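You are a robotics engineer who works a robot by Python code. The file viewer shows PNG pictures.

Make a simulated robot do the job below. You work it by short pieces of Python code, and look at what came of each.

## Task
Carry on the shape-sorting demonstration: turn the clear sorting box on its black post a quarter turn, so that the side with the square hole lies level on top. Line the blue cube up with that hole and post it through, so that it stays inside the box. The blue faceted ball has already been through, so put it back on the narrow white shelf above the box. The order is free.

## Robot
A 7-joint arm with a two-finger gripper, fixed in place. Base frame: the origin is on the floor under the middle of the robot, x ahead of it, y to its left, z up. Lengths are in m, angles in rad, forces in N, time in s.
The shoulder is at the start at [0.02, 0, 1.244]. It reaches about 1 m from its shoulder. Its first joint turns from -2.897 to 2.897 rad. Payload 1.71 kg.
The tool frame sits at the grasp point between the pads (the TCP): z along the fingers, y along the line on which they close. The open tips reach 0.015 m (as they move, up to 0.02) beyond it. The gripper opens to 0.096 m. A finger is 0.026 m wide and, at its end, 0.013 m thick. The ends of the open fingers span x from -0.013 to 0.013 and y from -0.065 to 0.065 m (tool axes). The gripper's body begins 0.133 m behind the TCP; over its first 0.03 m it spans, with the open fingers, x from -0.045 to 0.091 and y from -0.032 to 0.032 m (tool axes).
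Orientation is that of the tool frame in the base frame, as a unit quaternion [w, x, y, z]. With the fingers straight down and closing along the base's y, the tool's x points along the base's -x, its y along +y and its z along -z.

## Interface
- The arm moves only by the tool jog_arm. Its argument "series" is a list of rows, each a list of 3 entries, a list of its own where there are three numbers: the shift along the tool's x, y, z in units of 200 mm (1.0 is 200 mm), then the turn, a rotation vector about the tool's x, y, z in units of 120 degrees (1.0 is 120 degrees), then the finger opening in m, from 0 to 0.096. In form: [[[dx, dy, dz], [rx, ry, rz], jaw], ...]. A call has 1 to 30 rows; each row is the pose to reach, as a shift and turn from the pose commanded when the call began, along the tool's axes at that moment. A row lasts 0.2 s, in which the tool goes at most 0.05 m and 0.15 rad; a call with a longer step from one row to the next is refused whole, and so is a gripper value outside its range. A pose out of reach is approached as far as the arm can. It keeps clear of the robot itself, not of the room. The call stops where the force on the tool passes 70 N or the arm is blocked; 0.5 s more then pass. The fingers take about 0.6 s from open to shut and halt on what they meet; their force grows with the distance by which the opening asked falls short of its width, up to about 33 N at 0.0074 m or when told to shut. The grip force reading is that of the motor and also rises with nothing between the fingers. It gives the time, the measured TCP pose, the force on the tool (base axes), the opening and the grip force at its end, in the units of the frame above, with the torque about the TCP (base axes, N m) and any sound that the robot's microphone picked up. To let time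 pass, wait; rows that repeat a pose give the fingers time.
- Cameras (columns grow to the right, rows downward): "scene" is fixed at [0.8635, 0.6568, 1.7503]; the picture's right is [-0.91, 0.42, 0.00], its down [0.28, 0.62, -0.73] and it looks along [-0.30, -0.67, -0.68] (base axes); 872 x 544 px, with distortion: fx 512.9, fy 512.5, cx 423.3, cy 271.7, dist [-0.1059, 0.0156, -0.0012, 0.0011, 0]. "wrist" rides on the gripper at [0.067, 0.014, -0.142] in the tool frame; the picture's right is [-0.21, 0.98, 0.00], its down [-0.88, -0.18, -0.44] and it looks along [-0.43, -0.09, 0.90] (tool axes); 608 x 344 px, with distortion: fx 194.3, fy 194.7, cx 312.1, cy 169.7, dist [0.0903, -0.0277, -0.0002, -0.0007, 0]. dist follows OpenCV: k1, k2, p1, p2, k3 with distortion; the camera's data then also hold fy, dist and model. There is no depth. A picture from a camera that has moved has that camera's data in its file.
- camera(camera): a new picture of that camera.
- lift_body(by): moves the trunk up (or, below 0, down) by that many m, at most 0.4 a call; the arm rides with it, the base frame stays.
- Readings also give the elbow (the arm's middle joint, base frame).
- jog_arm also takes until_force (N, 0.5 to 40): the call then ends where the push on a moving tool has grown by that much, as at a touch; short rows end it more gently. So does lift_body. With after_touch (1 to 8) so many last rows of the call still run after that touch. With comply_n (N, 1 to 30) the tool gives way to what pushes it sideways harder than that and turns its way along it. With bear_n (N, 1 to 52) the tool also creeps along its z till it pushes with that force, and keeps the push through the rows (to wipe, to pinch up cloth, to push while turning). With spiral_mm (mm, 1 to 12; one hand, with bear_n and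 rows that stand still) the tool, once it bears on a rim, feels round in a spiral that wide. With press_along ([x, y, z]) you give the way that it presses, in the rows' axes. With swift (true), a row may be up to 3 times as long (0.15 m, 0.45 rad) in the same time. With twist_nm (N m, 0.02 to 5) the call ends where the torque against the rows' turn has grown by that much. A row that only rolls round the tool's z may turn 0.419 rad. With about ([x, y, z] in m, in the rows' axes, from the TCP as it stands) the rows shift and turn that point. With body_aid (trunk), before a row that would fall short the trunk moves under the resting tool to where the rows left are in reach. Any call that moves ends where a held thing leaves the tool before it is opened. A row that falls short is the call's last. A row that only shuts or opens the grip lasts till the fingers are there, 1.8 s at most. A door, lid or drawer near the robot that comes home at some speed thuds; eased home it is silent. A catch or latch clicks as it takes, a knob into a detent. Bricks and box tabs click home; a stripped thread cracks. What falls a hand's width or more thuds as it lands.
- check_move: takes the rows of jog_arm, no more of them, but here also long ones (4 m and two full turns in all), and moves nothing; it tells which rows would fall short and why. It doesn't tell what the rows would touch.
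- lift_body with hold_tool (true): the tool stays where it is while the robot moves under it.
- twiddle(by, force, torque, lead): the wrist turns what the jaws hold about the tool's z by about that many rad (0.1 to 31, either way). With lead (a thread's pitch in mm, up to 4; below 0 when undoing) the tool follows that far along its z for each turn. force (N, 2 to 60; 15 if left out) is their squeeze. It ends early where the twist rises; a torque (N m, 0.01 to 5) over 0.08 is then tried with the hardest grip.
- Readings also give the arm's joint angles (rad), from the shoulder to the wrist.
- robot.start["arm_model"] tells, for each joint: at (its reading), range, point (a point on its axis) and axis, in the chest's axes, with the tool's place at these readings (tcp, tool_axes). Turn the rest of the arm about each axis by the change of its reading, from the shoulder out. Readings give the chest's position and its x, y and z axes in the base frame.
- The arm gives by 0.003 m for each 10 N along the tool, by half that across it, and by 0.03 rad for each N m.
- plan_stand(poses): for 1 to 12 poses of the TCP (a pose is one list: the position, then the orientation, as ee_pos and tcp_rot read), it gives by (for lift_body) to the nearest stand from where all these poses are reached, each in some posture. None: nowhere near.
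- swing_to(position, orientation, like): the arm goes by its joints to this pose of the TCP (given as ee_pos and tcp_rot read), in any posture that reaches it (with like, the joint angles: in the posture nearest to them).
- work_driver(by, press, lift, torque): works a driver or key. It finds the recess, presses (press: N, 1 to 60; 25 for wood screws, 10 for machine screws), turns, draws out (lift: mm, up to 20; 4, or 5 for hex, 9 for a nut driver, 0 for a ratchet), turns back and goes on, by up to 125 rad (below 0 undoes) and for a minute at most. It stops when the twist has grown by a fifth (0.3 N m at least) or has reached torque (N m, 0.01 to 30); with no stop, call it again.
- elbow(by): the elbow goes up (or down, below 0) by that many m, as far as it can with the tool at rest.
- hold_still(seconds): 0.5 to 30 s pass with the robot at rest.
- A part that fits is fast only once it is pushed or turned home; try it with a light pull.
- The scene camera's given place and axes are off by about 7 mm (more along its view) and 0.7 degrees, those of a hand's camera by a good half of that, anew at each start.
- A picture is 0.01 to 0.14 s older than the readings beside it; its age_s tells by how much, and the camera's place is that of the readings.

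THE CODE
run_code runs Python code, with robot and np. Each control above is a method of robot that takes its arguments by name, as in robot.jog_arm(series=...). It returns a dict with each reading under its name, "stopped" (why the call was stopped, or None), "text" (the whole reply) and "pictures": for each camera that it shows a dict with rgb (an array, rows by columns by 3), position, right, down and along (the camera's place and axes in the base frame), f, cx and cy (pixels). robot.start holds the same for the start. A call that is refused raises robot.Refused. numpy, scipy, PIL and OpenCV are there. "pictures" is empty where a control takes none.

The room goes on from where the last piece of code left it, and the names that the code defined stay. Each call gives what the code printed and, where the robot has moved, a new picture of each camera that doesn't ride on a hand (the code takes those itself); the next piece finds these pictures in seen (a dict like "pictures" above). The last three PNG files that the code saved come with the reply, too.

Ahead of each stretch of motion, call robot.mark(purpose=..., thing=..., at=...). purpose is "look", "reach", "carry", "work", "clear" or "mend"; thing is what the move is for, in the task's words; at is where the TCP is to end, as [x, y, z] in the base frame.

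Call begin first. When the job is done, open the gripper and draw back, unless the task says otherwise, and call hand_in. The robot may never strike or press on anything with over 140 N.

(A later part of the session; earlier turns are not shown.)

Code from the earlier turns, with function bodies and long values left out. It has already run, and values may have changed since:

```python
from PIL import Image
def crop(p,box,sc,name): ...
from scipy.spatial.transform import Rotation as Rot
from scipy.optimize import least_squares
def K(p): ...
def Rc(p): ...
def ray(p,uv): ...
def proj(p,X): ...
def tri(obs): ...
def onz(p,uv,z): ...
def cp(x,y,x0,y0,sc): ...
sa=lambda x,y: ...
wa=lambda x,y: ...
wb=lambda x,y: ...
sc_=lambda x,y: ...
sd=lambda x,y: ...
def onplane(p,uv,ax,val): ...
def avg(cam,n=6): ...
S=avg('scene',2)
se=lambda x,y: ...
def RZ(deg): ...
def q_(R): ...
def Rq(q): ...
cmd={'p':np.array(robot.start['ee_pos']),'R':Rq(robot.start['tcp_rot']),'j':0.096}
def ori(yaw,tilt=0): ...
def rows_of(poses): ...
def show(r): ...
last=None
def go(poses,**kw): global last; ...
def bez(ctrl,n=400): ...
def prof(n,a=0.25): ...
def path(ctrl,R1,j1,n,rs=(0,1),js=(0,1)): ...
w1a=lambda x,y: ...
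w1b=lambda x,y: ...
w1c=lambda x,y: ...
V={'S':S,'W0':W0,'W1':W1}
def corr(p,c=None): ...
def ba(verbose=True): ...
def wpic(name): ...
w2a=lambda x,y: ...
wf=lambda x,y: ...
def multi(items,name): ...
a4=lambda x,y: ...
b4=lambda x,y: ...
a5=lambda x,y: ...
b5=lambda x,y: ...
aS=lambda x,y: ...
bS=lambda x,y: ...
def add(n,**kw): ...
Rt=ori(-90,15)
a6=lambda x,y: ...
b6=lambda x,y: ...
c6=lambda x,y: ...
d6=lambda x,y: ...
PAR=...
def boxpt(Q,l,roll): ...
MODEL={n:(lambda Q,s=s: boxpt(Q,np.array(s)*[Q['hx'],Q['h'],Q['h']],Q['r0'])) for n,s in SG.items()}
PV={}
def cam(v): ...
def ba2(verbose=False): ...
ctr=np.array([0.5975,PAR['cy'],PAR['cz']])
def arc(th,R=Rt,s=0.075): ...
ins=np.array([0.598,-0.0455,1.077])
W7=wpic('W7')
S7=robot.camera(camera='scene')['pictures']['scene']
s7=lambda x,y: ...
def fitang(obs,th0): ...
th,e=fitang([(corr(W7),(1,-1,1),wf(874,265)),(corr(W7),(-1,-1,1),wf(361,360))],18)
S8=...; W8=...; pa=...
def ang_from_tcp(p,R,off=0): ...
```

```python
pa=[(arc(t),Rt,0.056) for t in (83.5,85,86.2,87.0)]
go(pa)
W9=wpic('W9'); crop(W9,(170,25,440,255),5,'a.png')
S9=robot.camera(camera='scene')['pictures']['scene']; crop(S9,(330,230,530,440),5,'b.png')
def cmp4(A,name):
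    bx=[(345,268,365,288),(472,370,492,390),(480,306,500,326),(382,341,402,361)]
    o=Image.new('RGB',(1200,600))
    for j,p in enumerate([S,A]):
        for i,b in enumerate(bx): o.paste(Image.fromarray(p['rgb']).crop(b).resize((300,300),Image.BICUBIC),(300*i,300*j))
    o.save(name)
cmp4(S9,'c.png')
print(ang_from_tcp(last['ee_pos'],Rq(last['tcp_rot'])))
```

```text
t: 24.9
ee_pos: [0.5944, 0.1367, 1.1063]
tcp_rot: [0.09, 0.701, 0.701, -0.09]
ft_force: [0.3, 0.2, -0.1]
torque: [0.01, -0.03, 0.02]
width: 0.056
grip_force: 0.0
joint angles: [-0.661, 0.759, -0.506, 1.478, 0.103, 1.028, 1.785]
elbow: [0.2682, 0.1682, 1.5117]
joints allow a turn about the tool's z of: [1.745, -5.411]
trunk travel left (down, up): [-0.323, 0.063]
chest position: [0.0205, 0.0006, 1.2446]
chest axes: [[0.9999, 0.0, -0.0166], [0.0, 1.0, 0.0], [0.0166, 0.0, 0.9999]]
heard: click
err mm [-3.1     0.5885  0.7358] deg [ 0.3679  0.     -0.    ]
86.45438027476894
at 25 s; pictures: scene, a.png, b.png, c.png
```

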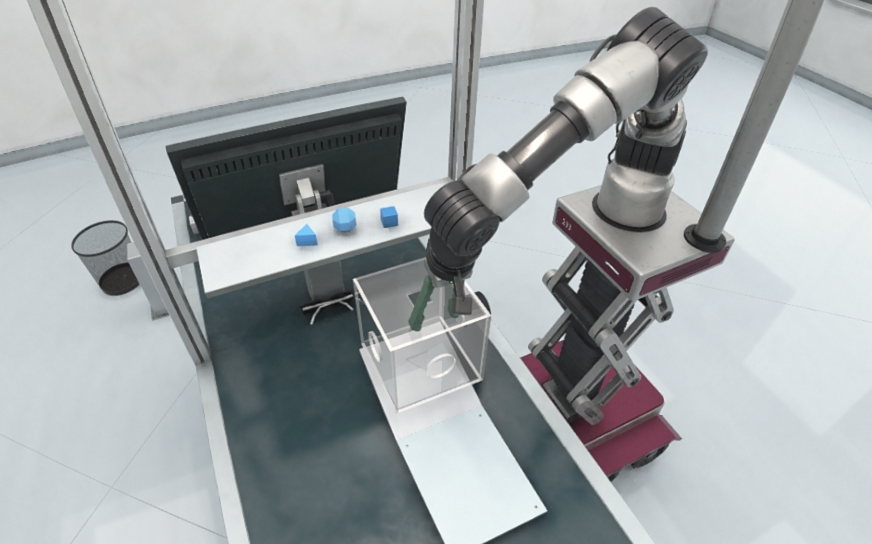

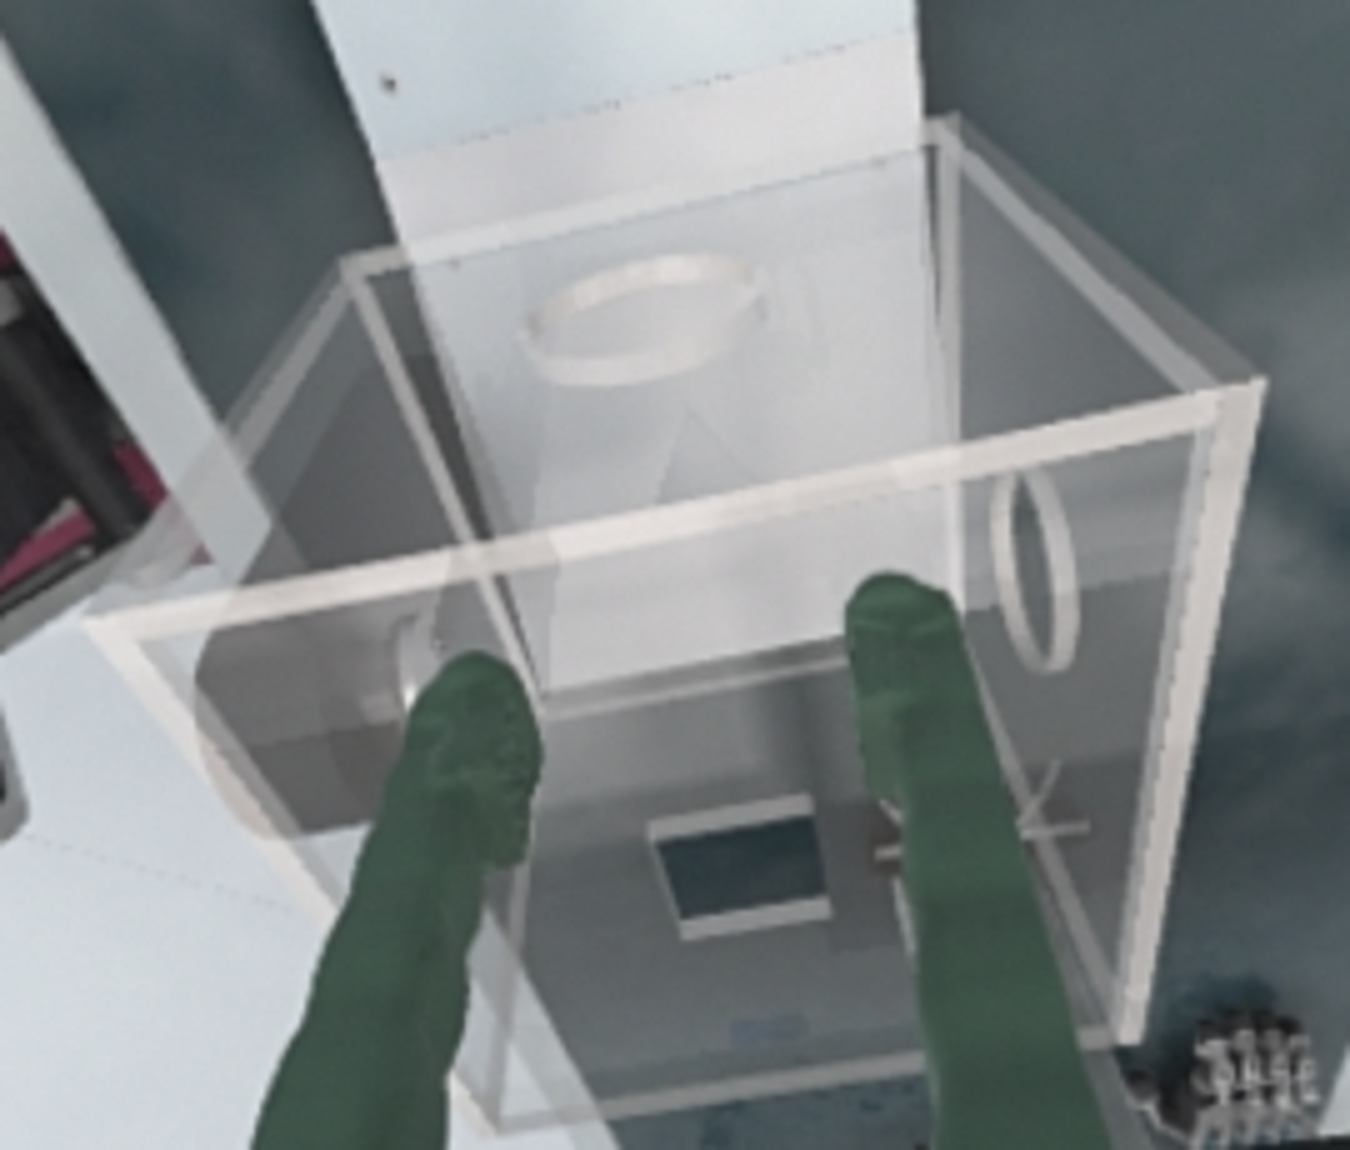

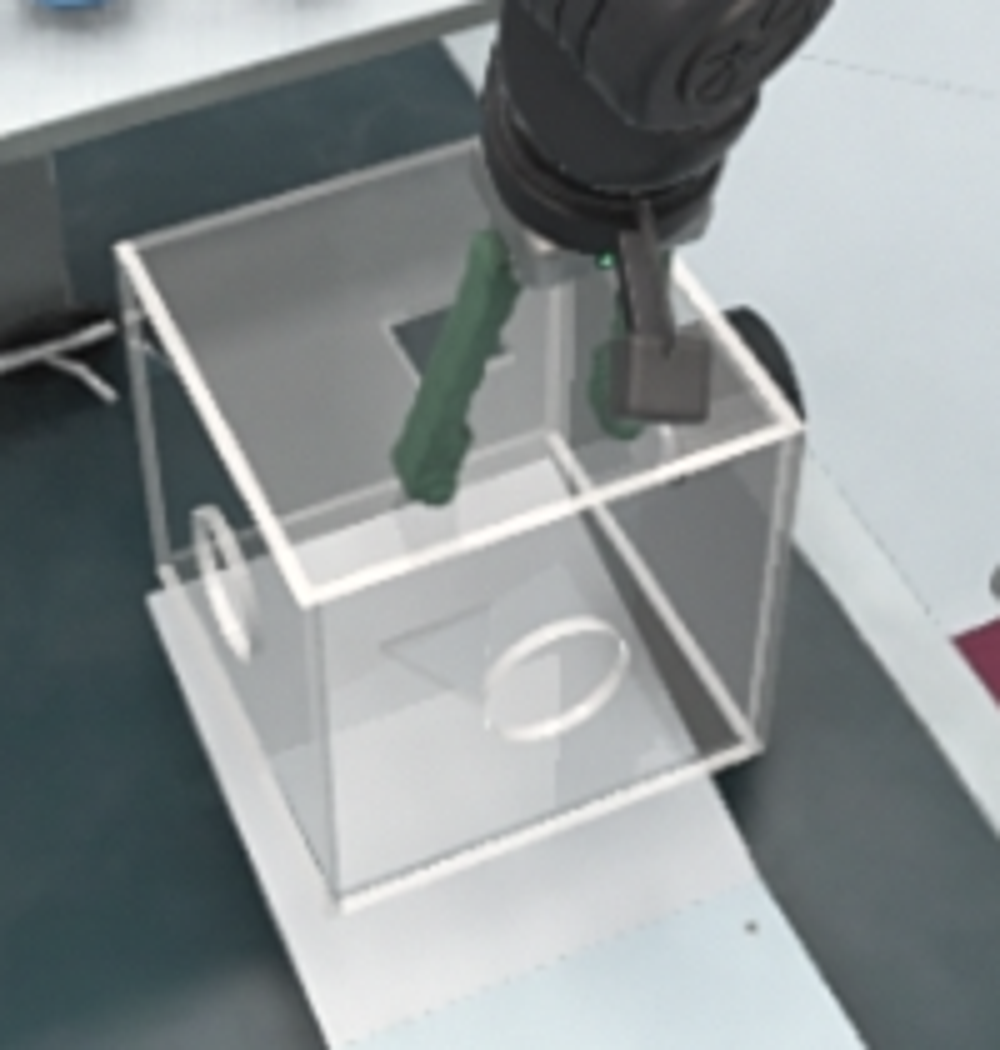

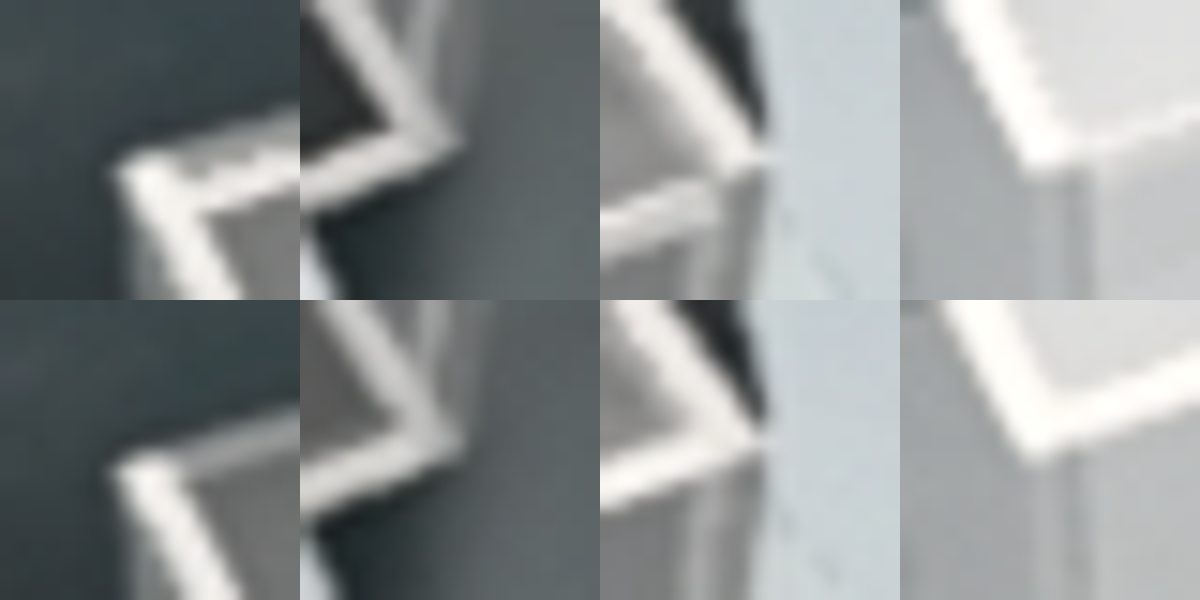

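```python
a9=lambda x,y:cp(x,y,170,25,5)
V['S8']=S8;V['S9']=S9;V['S7']=S7
PAR.update(r7=-np.radians(16.8),r8=-np.radians(84.7),r9=-np.radians(89.3),hw=0.018,tw=0.005,ox=0.0,oz=0.0)
def addbox(k,s,**kw):
    n='b%s %s'%(k,s); MODEL[n]=lambda Q,s=s,k=k: boxpt(Q,np.array(s)*[Q['hx'],Q['h'],Q['h']],Q['r%s'%k]); add(n,**kw)
def addhole(k,s,**kw):
    n='h%s %s'%(k,s); MODEL[n]=lambda Q,s=s,k=k: boxpt(Q,[s[0]*Q['hw']+Q['ox'],-Q['h']+s[2]*Q['tw'],s[1]*Q['hw']+Q['oz']],Q['r%s'%k]); add(n,**kw)
addbox(7,(1,-1,1),S7=s7(137,355),W7=wf(874,265));addbox(7,(-1,-1,1),S7=s7(607,213),W7=wf(361,360));addbox(7,(-1,1,1),S7=s7(832,640));addbox(7,(1,1,1),S7=s7(335,822))
addbox(8,(1,-1,1),S8=cp(997-900,172,382,335,15),W8=a9(1270,367));addbox(8,(-1,-1,1),S8=cp(742-600,157,480,300,15),W8=a9(62,612));addbox(8,(1,-1,-1),S8=cp(104,172,345,268,15),W8=a9(1121,999));addbox(8,(-1,1,1),S8=cp(482-300,155,473,370,15),W8=a9(309,205));addbox(8,(1,1,1),W8=a9(953,49))
addbox(9,(1,-1,1),S9=cp(1028-900,468-300,382,341,15),W9=a9(1268,378));addbox(9,(-1,-1,1),S9=cp(772-600,445-300,480,306,15),W9=a9(81,620));addbox(9,(1,-1,-1),S9=cp(113,467-300,345,268,15),W9=a9(1138,1043));addbox(9,(-1,1,1),S9=cp(468-300,448-300,472,370,15),W9=a9(338,259));addbox(9,(1,1,1),W9=a9(957,113));addbox(9,(-1,-1,-1),W9=a9(487,1136))
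for s,q8,q9 in [((-1,1,1),(638,802),(647,823)),((1,1,1),(801,774),(808,795)),((-1,1,0),(642,823),(651,843)),((1,1,0),(805,794),(812,815)),((-1,-1,1),(672,894),(679,920)),((1,-1,1),(819,868),(828,897)),((-1,-1,0),(676,915),(684,941)),((1,-1,0),(822,888),(832,917))]:
    addhole(8,s,W8=a9(*q8)); addhole(9,s,W9=a9(*q9))
add('screw3',W8=a9(377,47),W9=a9(389,83)); add('screw2',W8=wf(684.5,18.5))
multi([(W8,(305,275,355,325),8),(W8,(425,268,475,318),8),(W7,(290,240,340,295),8)],'a.png')
multi([(W9,(305,275,355,325),8),(W9,(425,268,475,318),8),(W7,(458,222,530,280),6)],'b.png')
crop(W9,(0,0,608,344),2,'c.png')
```

```text
at 25 s; pictures: a.png, b.png, c.png
```

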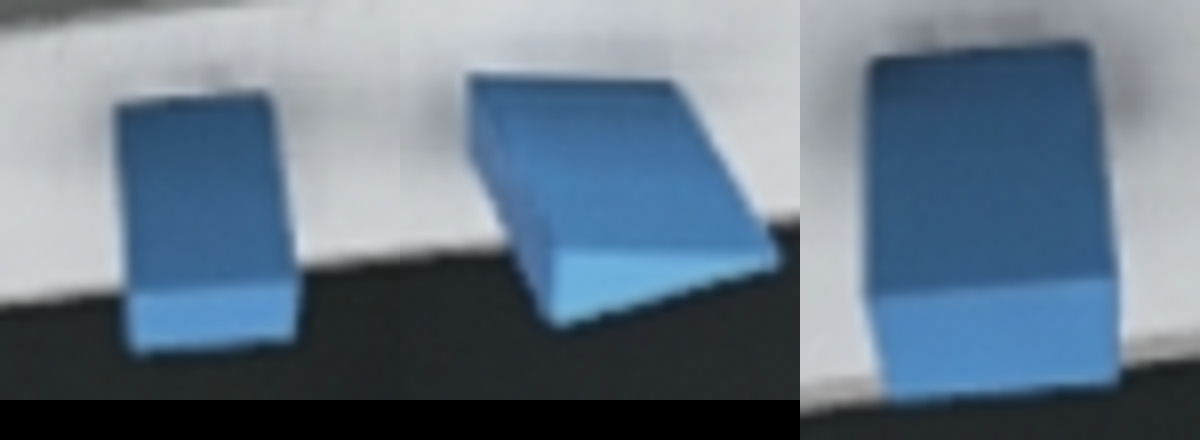

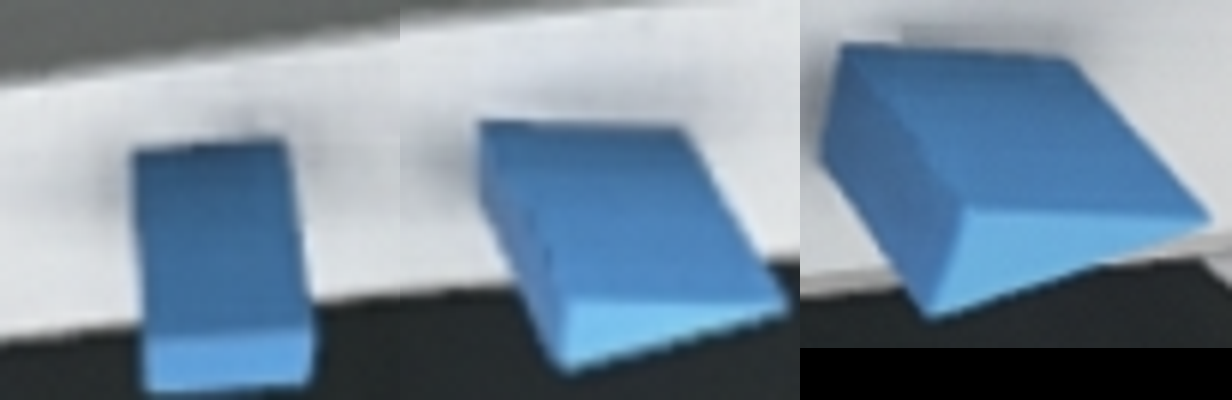

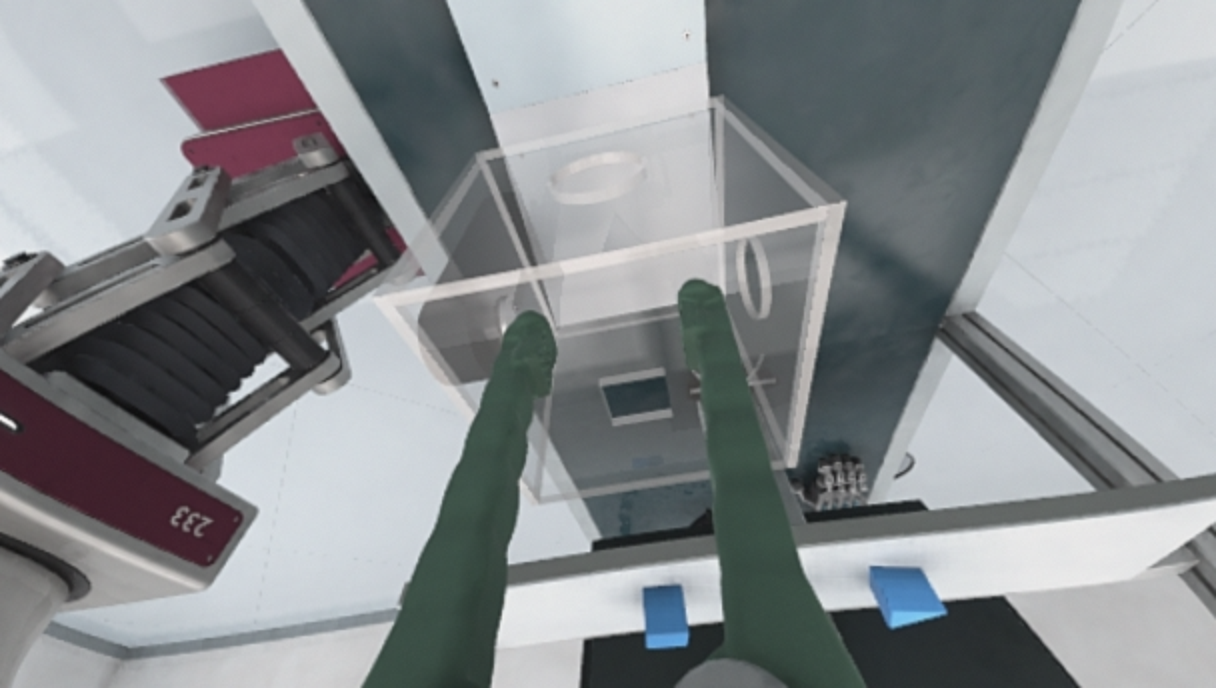

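```python
CN=['cube top -x+y','cube top +x+y','cube top +x-y','cube top -x-y','cube bot -x+y','cube bot +x+y']
for n,q8,q9,q7 in zip(CN,[(126,293),(301,281),(296,342),(129,355),(113,104),(271,90)],[(143,339),(317,327),(312,386),(145,396),(131,151),(287,138)],[(865,297),(1117,275),(1121,383),(888,404),(869,57),(1090,39)]):
    add(n,W8=cp(*q8,305,275,8),W9=cp(*q9,305,275,8),W7=cp(q7[0]-800,q7[1],290,240,8))
for n,q8,q9,q7 in zip(['pr top a','pr top b','pr top c','pr bot a'],[(553,250),(788,258),(552,332),(466,73)],[(568,297),(798,307),(566,377),(478,120)],[(964,206),(1218,219),(930,322),(841,42)]):
    add(n,W7=cp(q7[0]-800,q7[1],458,222,6))
    if n!='pr top b': add(n,W8=cp(q8[0]-400,q8[1],425,268,8),W9=cp(q9[0]-400,q9[1],425,268,8))
add('screw2',W9=wf(687,35))
D=ba2()
print('angles',np.degrees([PAR[k] for k in ('r0','r7','r8','r9','yaw','qyaw')]))
hole=boxpt(PAR,[PAR['ox'],-PAR['h'],PAR['oz']],PAR['r9']); print('hole',hole)
for n in ['shelf -x +y','shelf +x +y','screw1','bt1']: print(n,D[n])
for v in PV: print(v,PV[v][:3]*1000,np.degrees(PV[v][3:]))
```

```text
S rms 0.39 [('bot +x +y', array([-2.1,  1.3]))]
W0 rms 0.45 [('bot -x +y', array([ 0.9, -2.1])), ('bot +x +y', array([0.4, 0.8]))]
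W1 rms 0.35 []
W2 rms 0.19 []
W4 rms 0.31 [('cube top +x+y', array([0.9, 0.5]))]
W5 rms 0.22 []
W6 rms 0.32 [('top -x -y', array([ 0.9, -0.4]))]
W7 rms 0.32 []
W8 rms 0.34 []
W9 rms 0.38 [('cube top -x+y', array([0.4, 1. ])), ('cube top +x+y', array([-0.2,  0.8])), ('b9 (-1, -1, -1)', array([-1.3,  0.7]))]
S8 rms 0.35 []
S9 rms 0.38 []
S7 rms 0.22 []
S [ 2.1656 -4.9464  1.1247] [-0.6642  0.2436 -0.1718] W [ 3.3767 -1.6685  1.0497] [ 0.2063  0.3783 -0.2874] sdW [0.6752 1.8148 2.2831] [0.0867 0.0894 0.0902]
{'cx': (np.float64(0.596), np.float64(0.0006)), 'cy': (np.float64(0.0695), np.float64(0.0007)), 'cz': (np.float64(0.9862), np.float64(0.0029)), 'yaw': (np.float64(-0.0011), np.float64(0.0018)), 'r0': (np.float64(-0.0004), np.float64(0.0027)), 'hx': (np.float64(0.0948), np.float64(0.0002)), 'h': (np.float64(0.0949), np.float64(0.0002)), 'qx': (np.float64(0.5807), np.float64(0.0007)), 'qy': (np.float64(-0.1122), np.float64(0.0008)), 'qz': (np.float64(1.1319), np.float64(0.0029)), 'qyaw': (np.float64(-0.1362), np.float64(0.0037)), 'qa': (np.float64(0.0145), np.float64(0.0)), 'r7': (np.float64(-0.2962), np.float64(0.0032)), 'r8': (np.float64(-1.4871), np.float64(0.0022)), 'r9': (np.float64(-1.5527), np.float64(0.0021)), 'hw': (np.float64(0.0179), np.float64(0.0001)), 'tw': (np.float64(0.0059), np.float64(0.0003)), 'ox': (np.float64(-0.0003), np.float64(0.0002)), 'oz': (np.float64(-0.0004), np.float64(0.0003))}
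angles [ -0.025  -16.9686 -85.207  -88.9607  -0.0642  -7.8022]
hole [0.5957 0.0674 1.081 ]
shelf -x +y [ 0.3935 -0.0637  1.1166]
shelf +x +y [ 0.9492 -0.0634  1.1172]
screw1 [0.5161 0.4093 0.8125]
bt1 [0.6448 0.2922 0.8573]
W0 [ 0.2067  0.1608 -0.4234] [-0.17    0.082  -0.0144]
W1 [-0.1413  0.5561  0.5835] [ 0.0595  0.1056 -0.0192]
W2 [ 0.0406 -0.3211  0.0316] [-0.0109 -0.1157 -0.0031]
W4 [ 0.2269 -0.8671  0.13  ] [ 0.0184 -0.0735  0.0316]
W5 [-0.5536 -0.0494 -0.4855] [-0.0496  0.0314 -0.0477]
W6 [ 0.3068 -0.7172  0.5055] [ 0.0667 -0.0204  0.0136]
W7 [0.5133 0.489  0.5894] [ 0.0055  0.1045 -0.0764]
W8 [-0.347   1.0704 -0.3587] [ 0.0157  0.0063 -0.0077]
W9 [-0.1431 -0.3111 -0.502 ] [ 0.0709 -0.0635  0.0817]
at 25 s; pictures: none, as the robot has not moved
```

```python
Rq_=ori(-97.8,0); gq=np.array([0.5812,-0.1122,1.1475])
p0=cmd['p'].copy()
pa=path([p0+[0,-0.01,0.09],gq+[0.002,0.06,0.10],gq+[0,0,0.09],gq],Rq_,0.052,15,rs=(0.1,0.8),js=(0.3,0.35))
for p in pa: print(p[0])
print(robot.check_move(series=rows_of(pa))['text'])
robot.mark(purpose='reach',thing='blue cube',at=gq.tolist())
go(pa)
W10=wpic('W10'); crop(W10,(220,90,400,230),7,'a.png')
S10=robot.camera(camera='scene')['pictures']['scene']; crop(S10,(320,160,440,260),9,'b.png'); crop(S10,(330,230,530,440),5,'c.png')
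print(proj(corr(W10),[D[n] for n in CN]))
```

```text
max step 0.02780890739783359 0.03421609665753207
[0.5975 0.1352 1.1113]
[0.5972 0.1301 1.1268]
[0.5963 0.1173 1.1471]
[0.595  0.0977 1.1665]
[0.5933 0.0751 1.1826]
[0.5916 0.0507 1.1958]
[0.5898 0.025  1.2064]
[ 0.5879 -0.0016  1.2142]
[ 0.5861 -0.0289  1.2188]
[ 0.5843 -0.0566  1.2189]
[ 0.5827 -0.0832  1.2112]
[ 0.5816 -0.1028  1.1922]
[ 0.5813 -0.1105  1.1695]
[ 0.5812 -0.1121  1.1533]
[ 0.5812 -0.1122  1.1475]
every row is in reach
t: 28.3
ee_pos: [0.5788, -0.1126, 1.1457]
tcp_rot: [0.001, 0.754, 0.656, 0.0]
ft_force: [-0.6, 0.3, 0.7]
torque: [0.03, -0.03, 0.01]
width: 0.0519
grip_force: 0.0
joint angles: [-0.11, 0.597, -0.469, 1.597, 0.309, 1.007, 1.258]
elbow: [0.2791, 0.0094, 1.5597]
joints allow a turn about the tool's z of: [2.269, -5.236]
trunk travel left (down, up): [-0.323, 0.063]
chest position: [0.0204, 0.0007, 1.2446]
chest axes: [[0.9999, 0.0, -0.0165], [0.0, 1.0, 0.0], [0.0165, 0.0, 0.9999]]
err mm [-2.4 -0.4 -1.8] deg [-0.0864 -0.0754 -0.1517]
[[285.5331 155.7976]
 [322.4552 148.6446]
 [328.696  181.2056]
 [294.5565 187.3312]
 [289.3328 143.6402]
 [320.8185 137.3706]]
at 28 s; pictures: scene, a.png, b.png, c.png
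```

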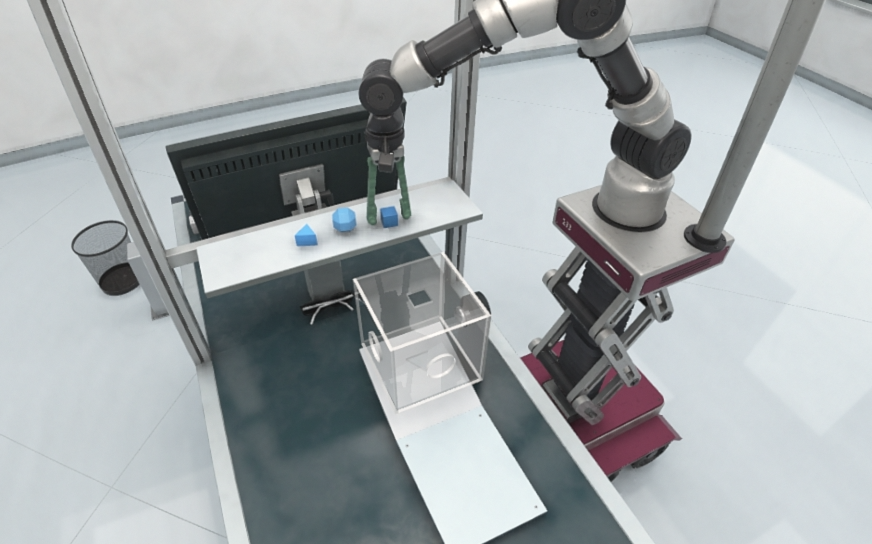

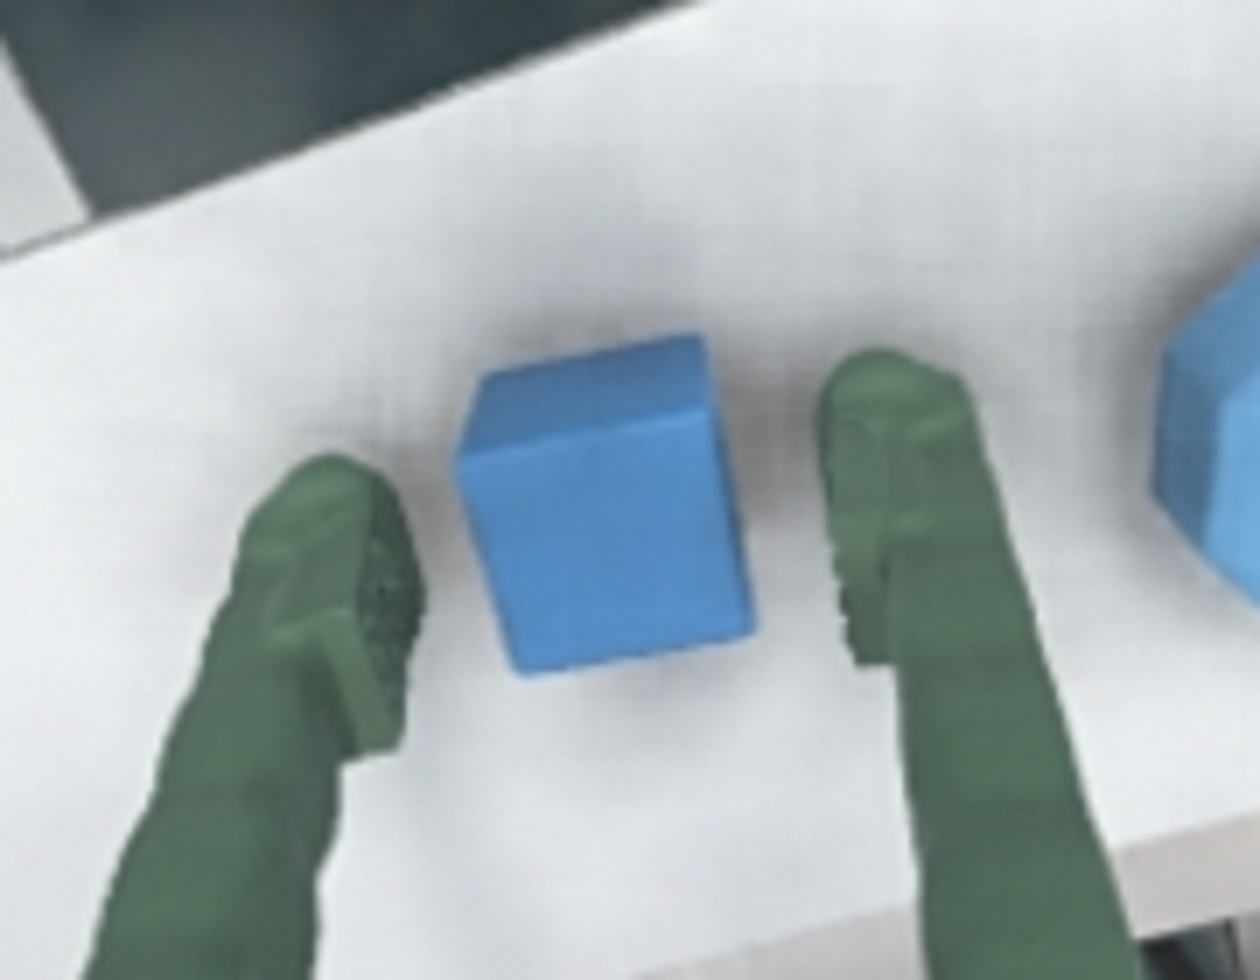

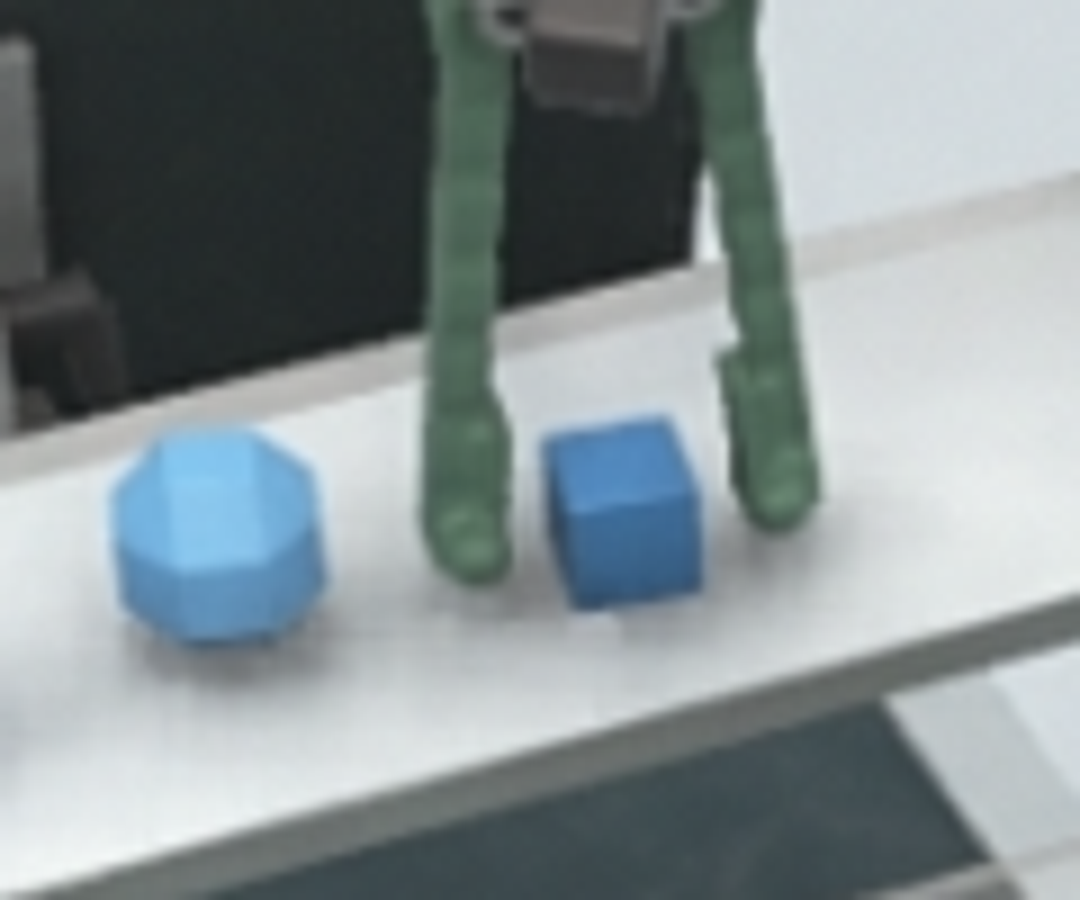

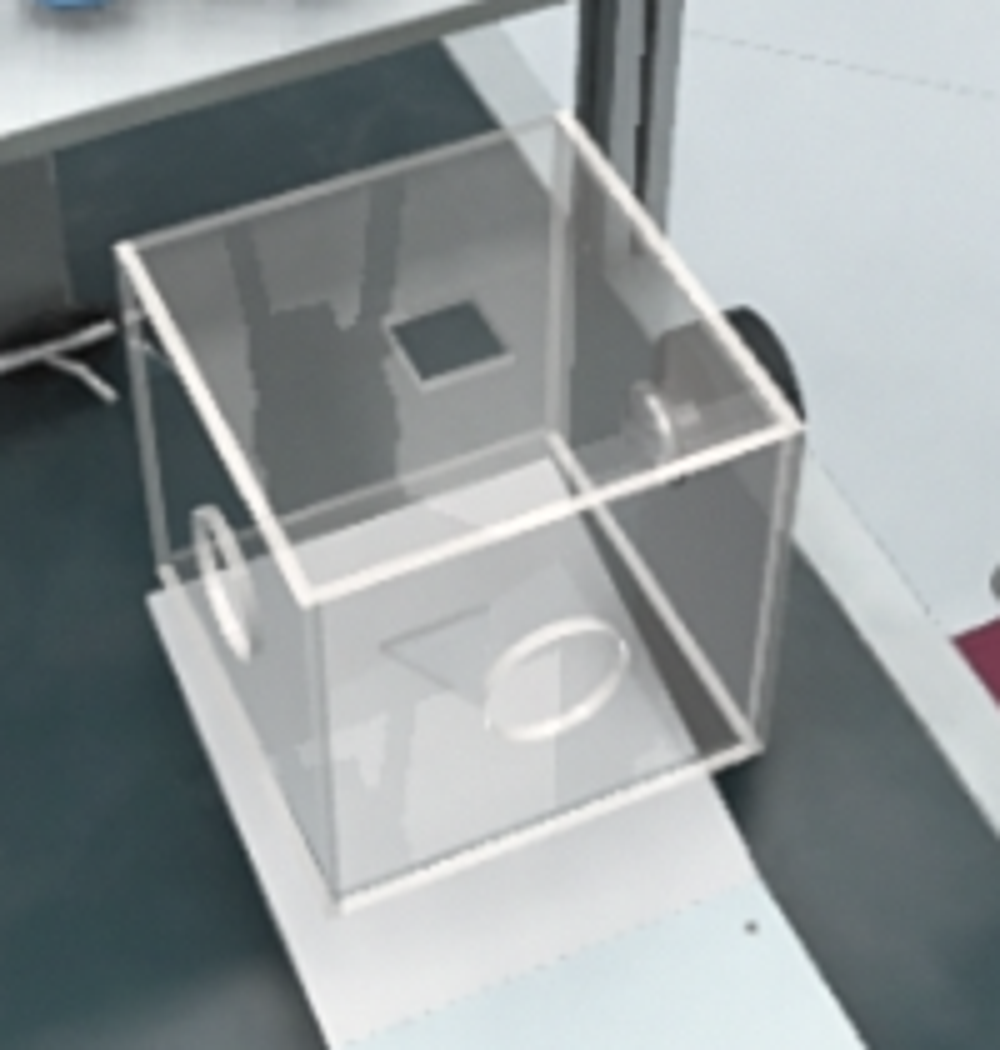

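```python
go([(gq,Rq_,0.023)])
W11=wpic('W11'); crop(W11,(220,90,400,230),7,'a.png')
S11=robot.camera(camera='scene')['pictures']['scene']; crop(S11,(350,180,430,240),12,'b.png')
```

```text
t: 29.4
ee_pos: [0.5789, -0.1129, 1.1455]
tcp_rot: [-0.001, 0.754, 0.657, -0.002]
ft_force: [0.3, 1.2, 0.2]
mean force: [-0.08, 0.27, -0.02]
torque: [-0.03, 0.0, -0.01]
width: 0.03
grip_force: 22.9
joint angles: [-0.108, 0.599, -0.469, 1.593, 0.309, 1.011, 1.257]
elbow: [0.2739, 0.0115, 1.557]
joints allow a turn about the tool's z of: [2.269, -5.236]
trunk travel left (down, up): [-0.323, 0.063]
chest position: [0.0205, 0.0006, 1.2446]
chest axes: [[0.9999, 0.0, -0.0167], [0.0, 1.0, 0.0], [0.0167, 0.0, 0.9999]]
err mm [-2.3 -0.7 -2. ] deg [-0.0643  0.248  -0.0653]
at 29 s; pictures: scene, a.png, b.png
```

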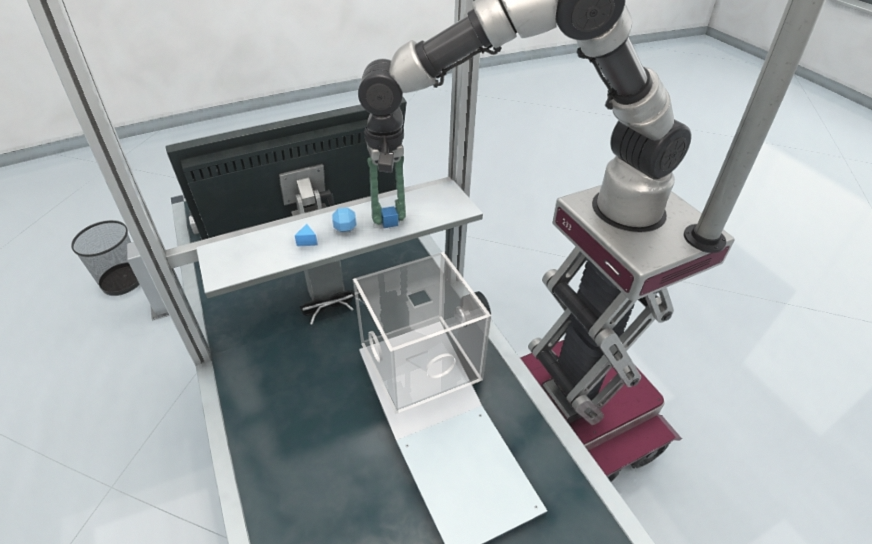

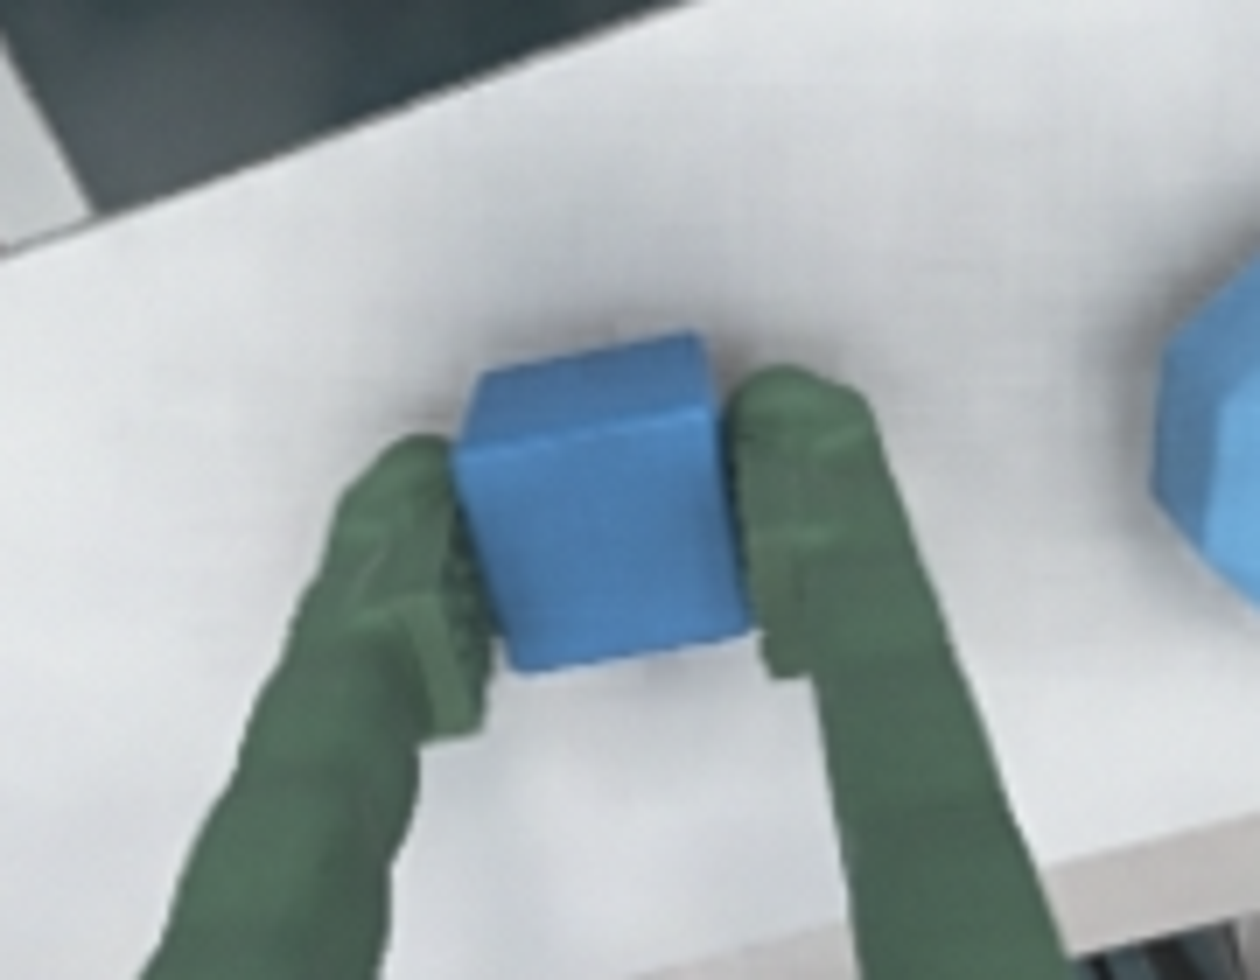

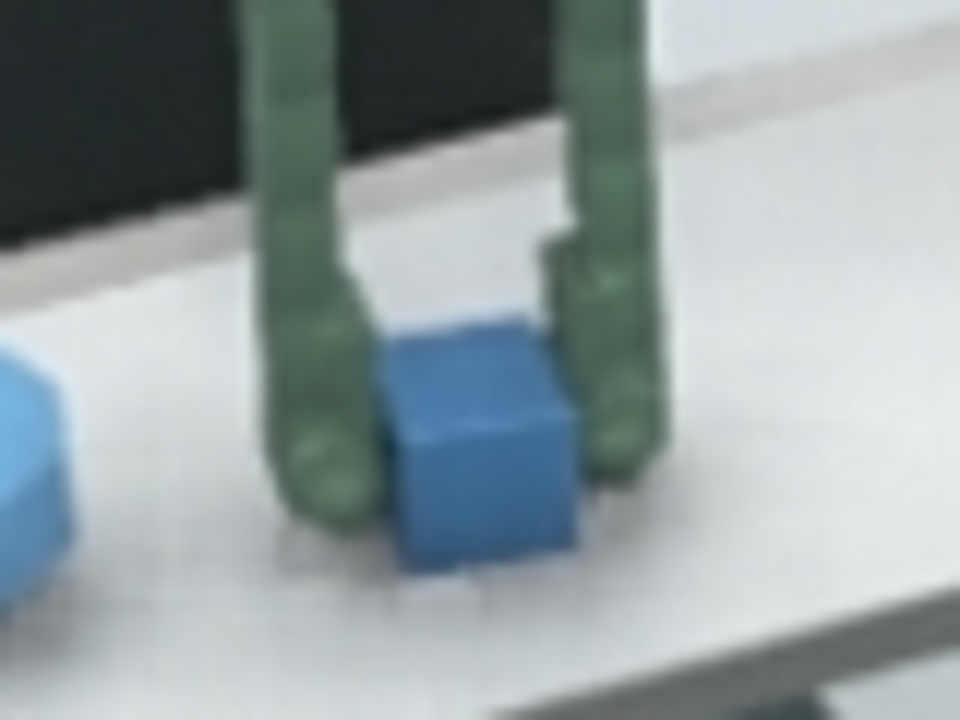

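```python
Rh=ori(-90,0); hv=np.array([0.5960,0.0670,1.123])
pa=path([gq+[0,0,0.065],hv+[-0.004,-0.05,0.085],hv+[0,0,0.07],hv],Rh,0.023,13,rs=(0.15,0.8))
for p in pa: print(p[0])
robot.mark(purpose='carry',thing='blue cube',at=[0.596,0.067,1.103])
go(pa)
W12=wpic('W12'); crop(W12,(220,90,400,230),7,'a.png'); crop(W12,(0,0,608,344),2,'c.png')
S12=robot.camera(camera='scene')['pictures']['scene']; crop(S12,(380,260,460,320),12,'b.png')
```

```text
max step 0.02306805845343142 0.019619793262908324
[ 0.5812 -0.1118  1.153 ]
[ 0.5817 -0.1067  1.1673]
[ 0.5829 -0.0914  1.1822]
[ 0.5847 -0.0705  1.1915]
[ 0.5865 -0.0479  1.1962]
[ 0.5884 -0.025   1.1974]
[ 0.5903 -0.0021  1.1955]
[0.5922 0.0202 1.1901]
[0.5939 0.0408 1.1799]
[0.5952 0.0569 1.1636]
[0.5958 0.065  1.1437]
[0.596  0.0669 1.1285]
[0.596 0.067 1.123]
t: 32.3
ee_pos: [0.5938, 0.0679, 1.1218]
tcp_rot: [-0.001, 0.708, 0.706, 0.002]
ft_force: [0.1, 0.4, -0.3]
torque: [-0.02, -0.02, 0.01]
width: 0.03
grip_force: 23.1
joint angles: [-0.387, 0.63, -0.4, 1.599, 0.291, 0.953, 1.463]
elbow: [0.2716, 0.0864, 1.5498]
joints allow a turn about the tool's z of: [2.094, -5.411]
trunk travel left (down, up): [-0.323, 0.063]
chest position: [0.0206, 0.0007, 1.2446]
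chest axes: [[0.9999, 0.0, -0.0167], [0.0, 1.0, -0.0001], [0.0167, 0.0001, 0.9999]]
err mm [-2.2  0.9 -1.2] deg [ 0.2431 -0.081  -0.1621]
at 32 s; pictures: scene, a.png, c.png, b.png
```

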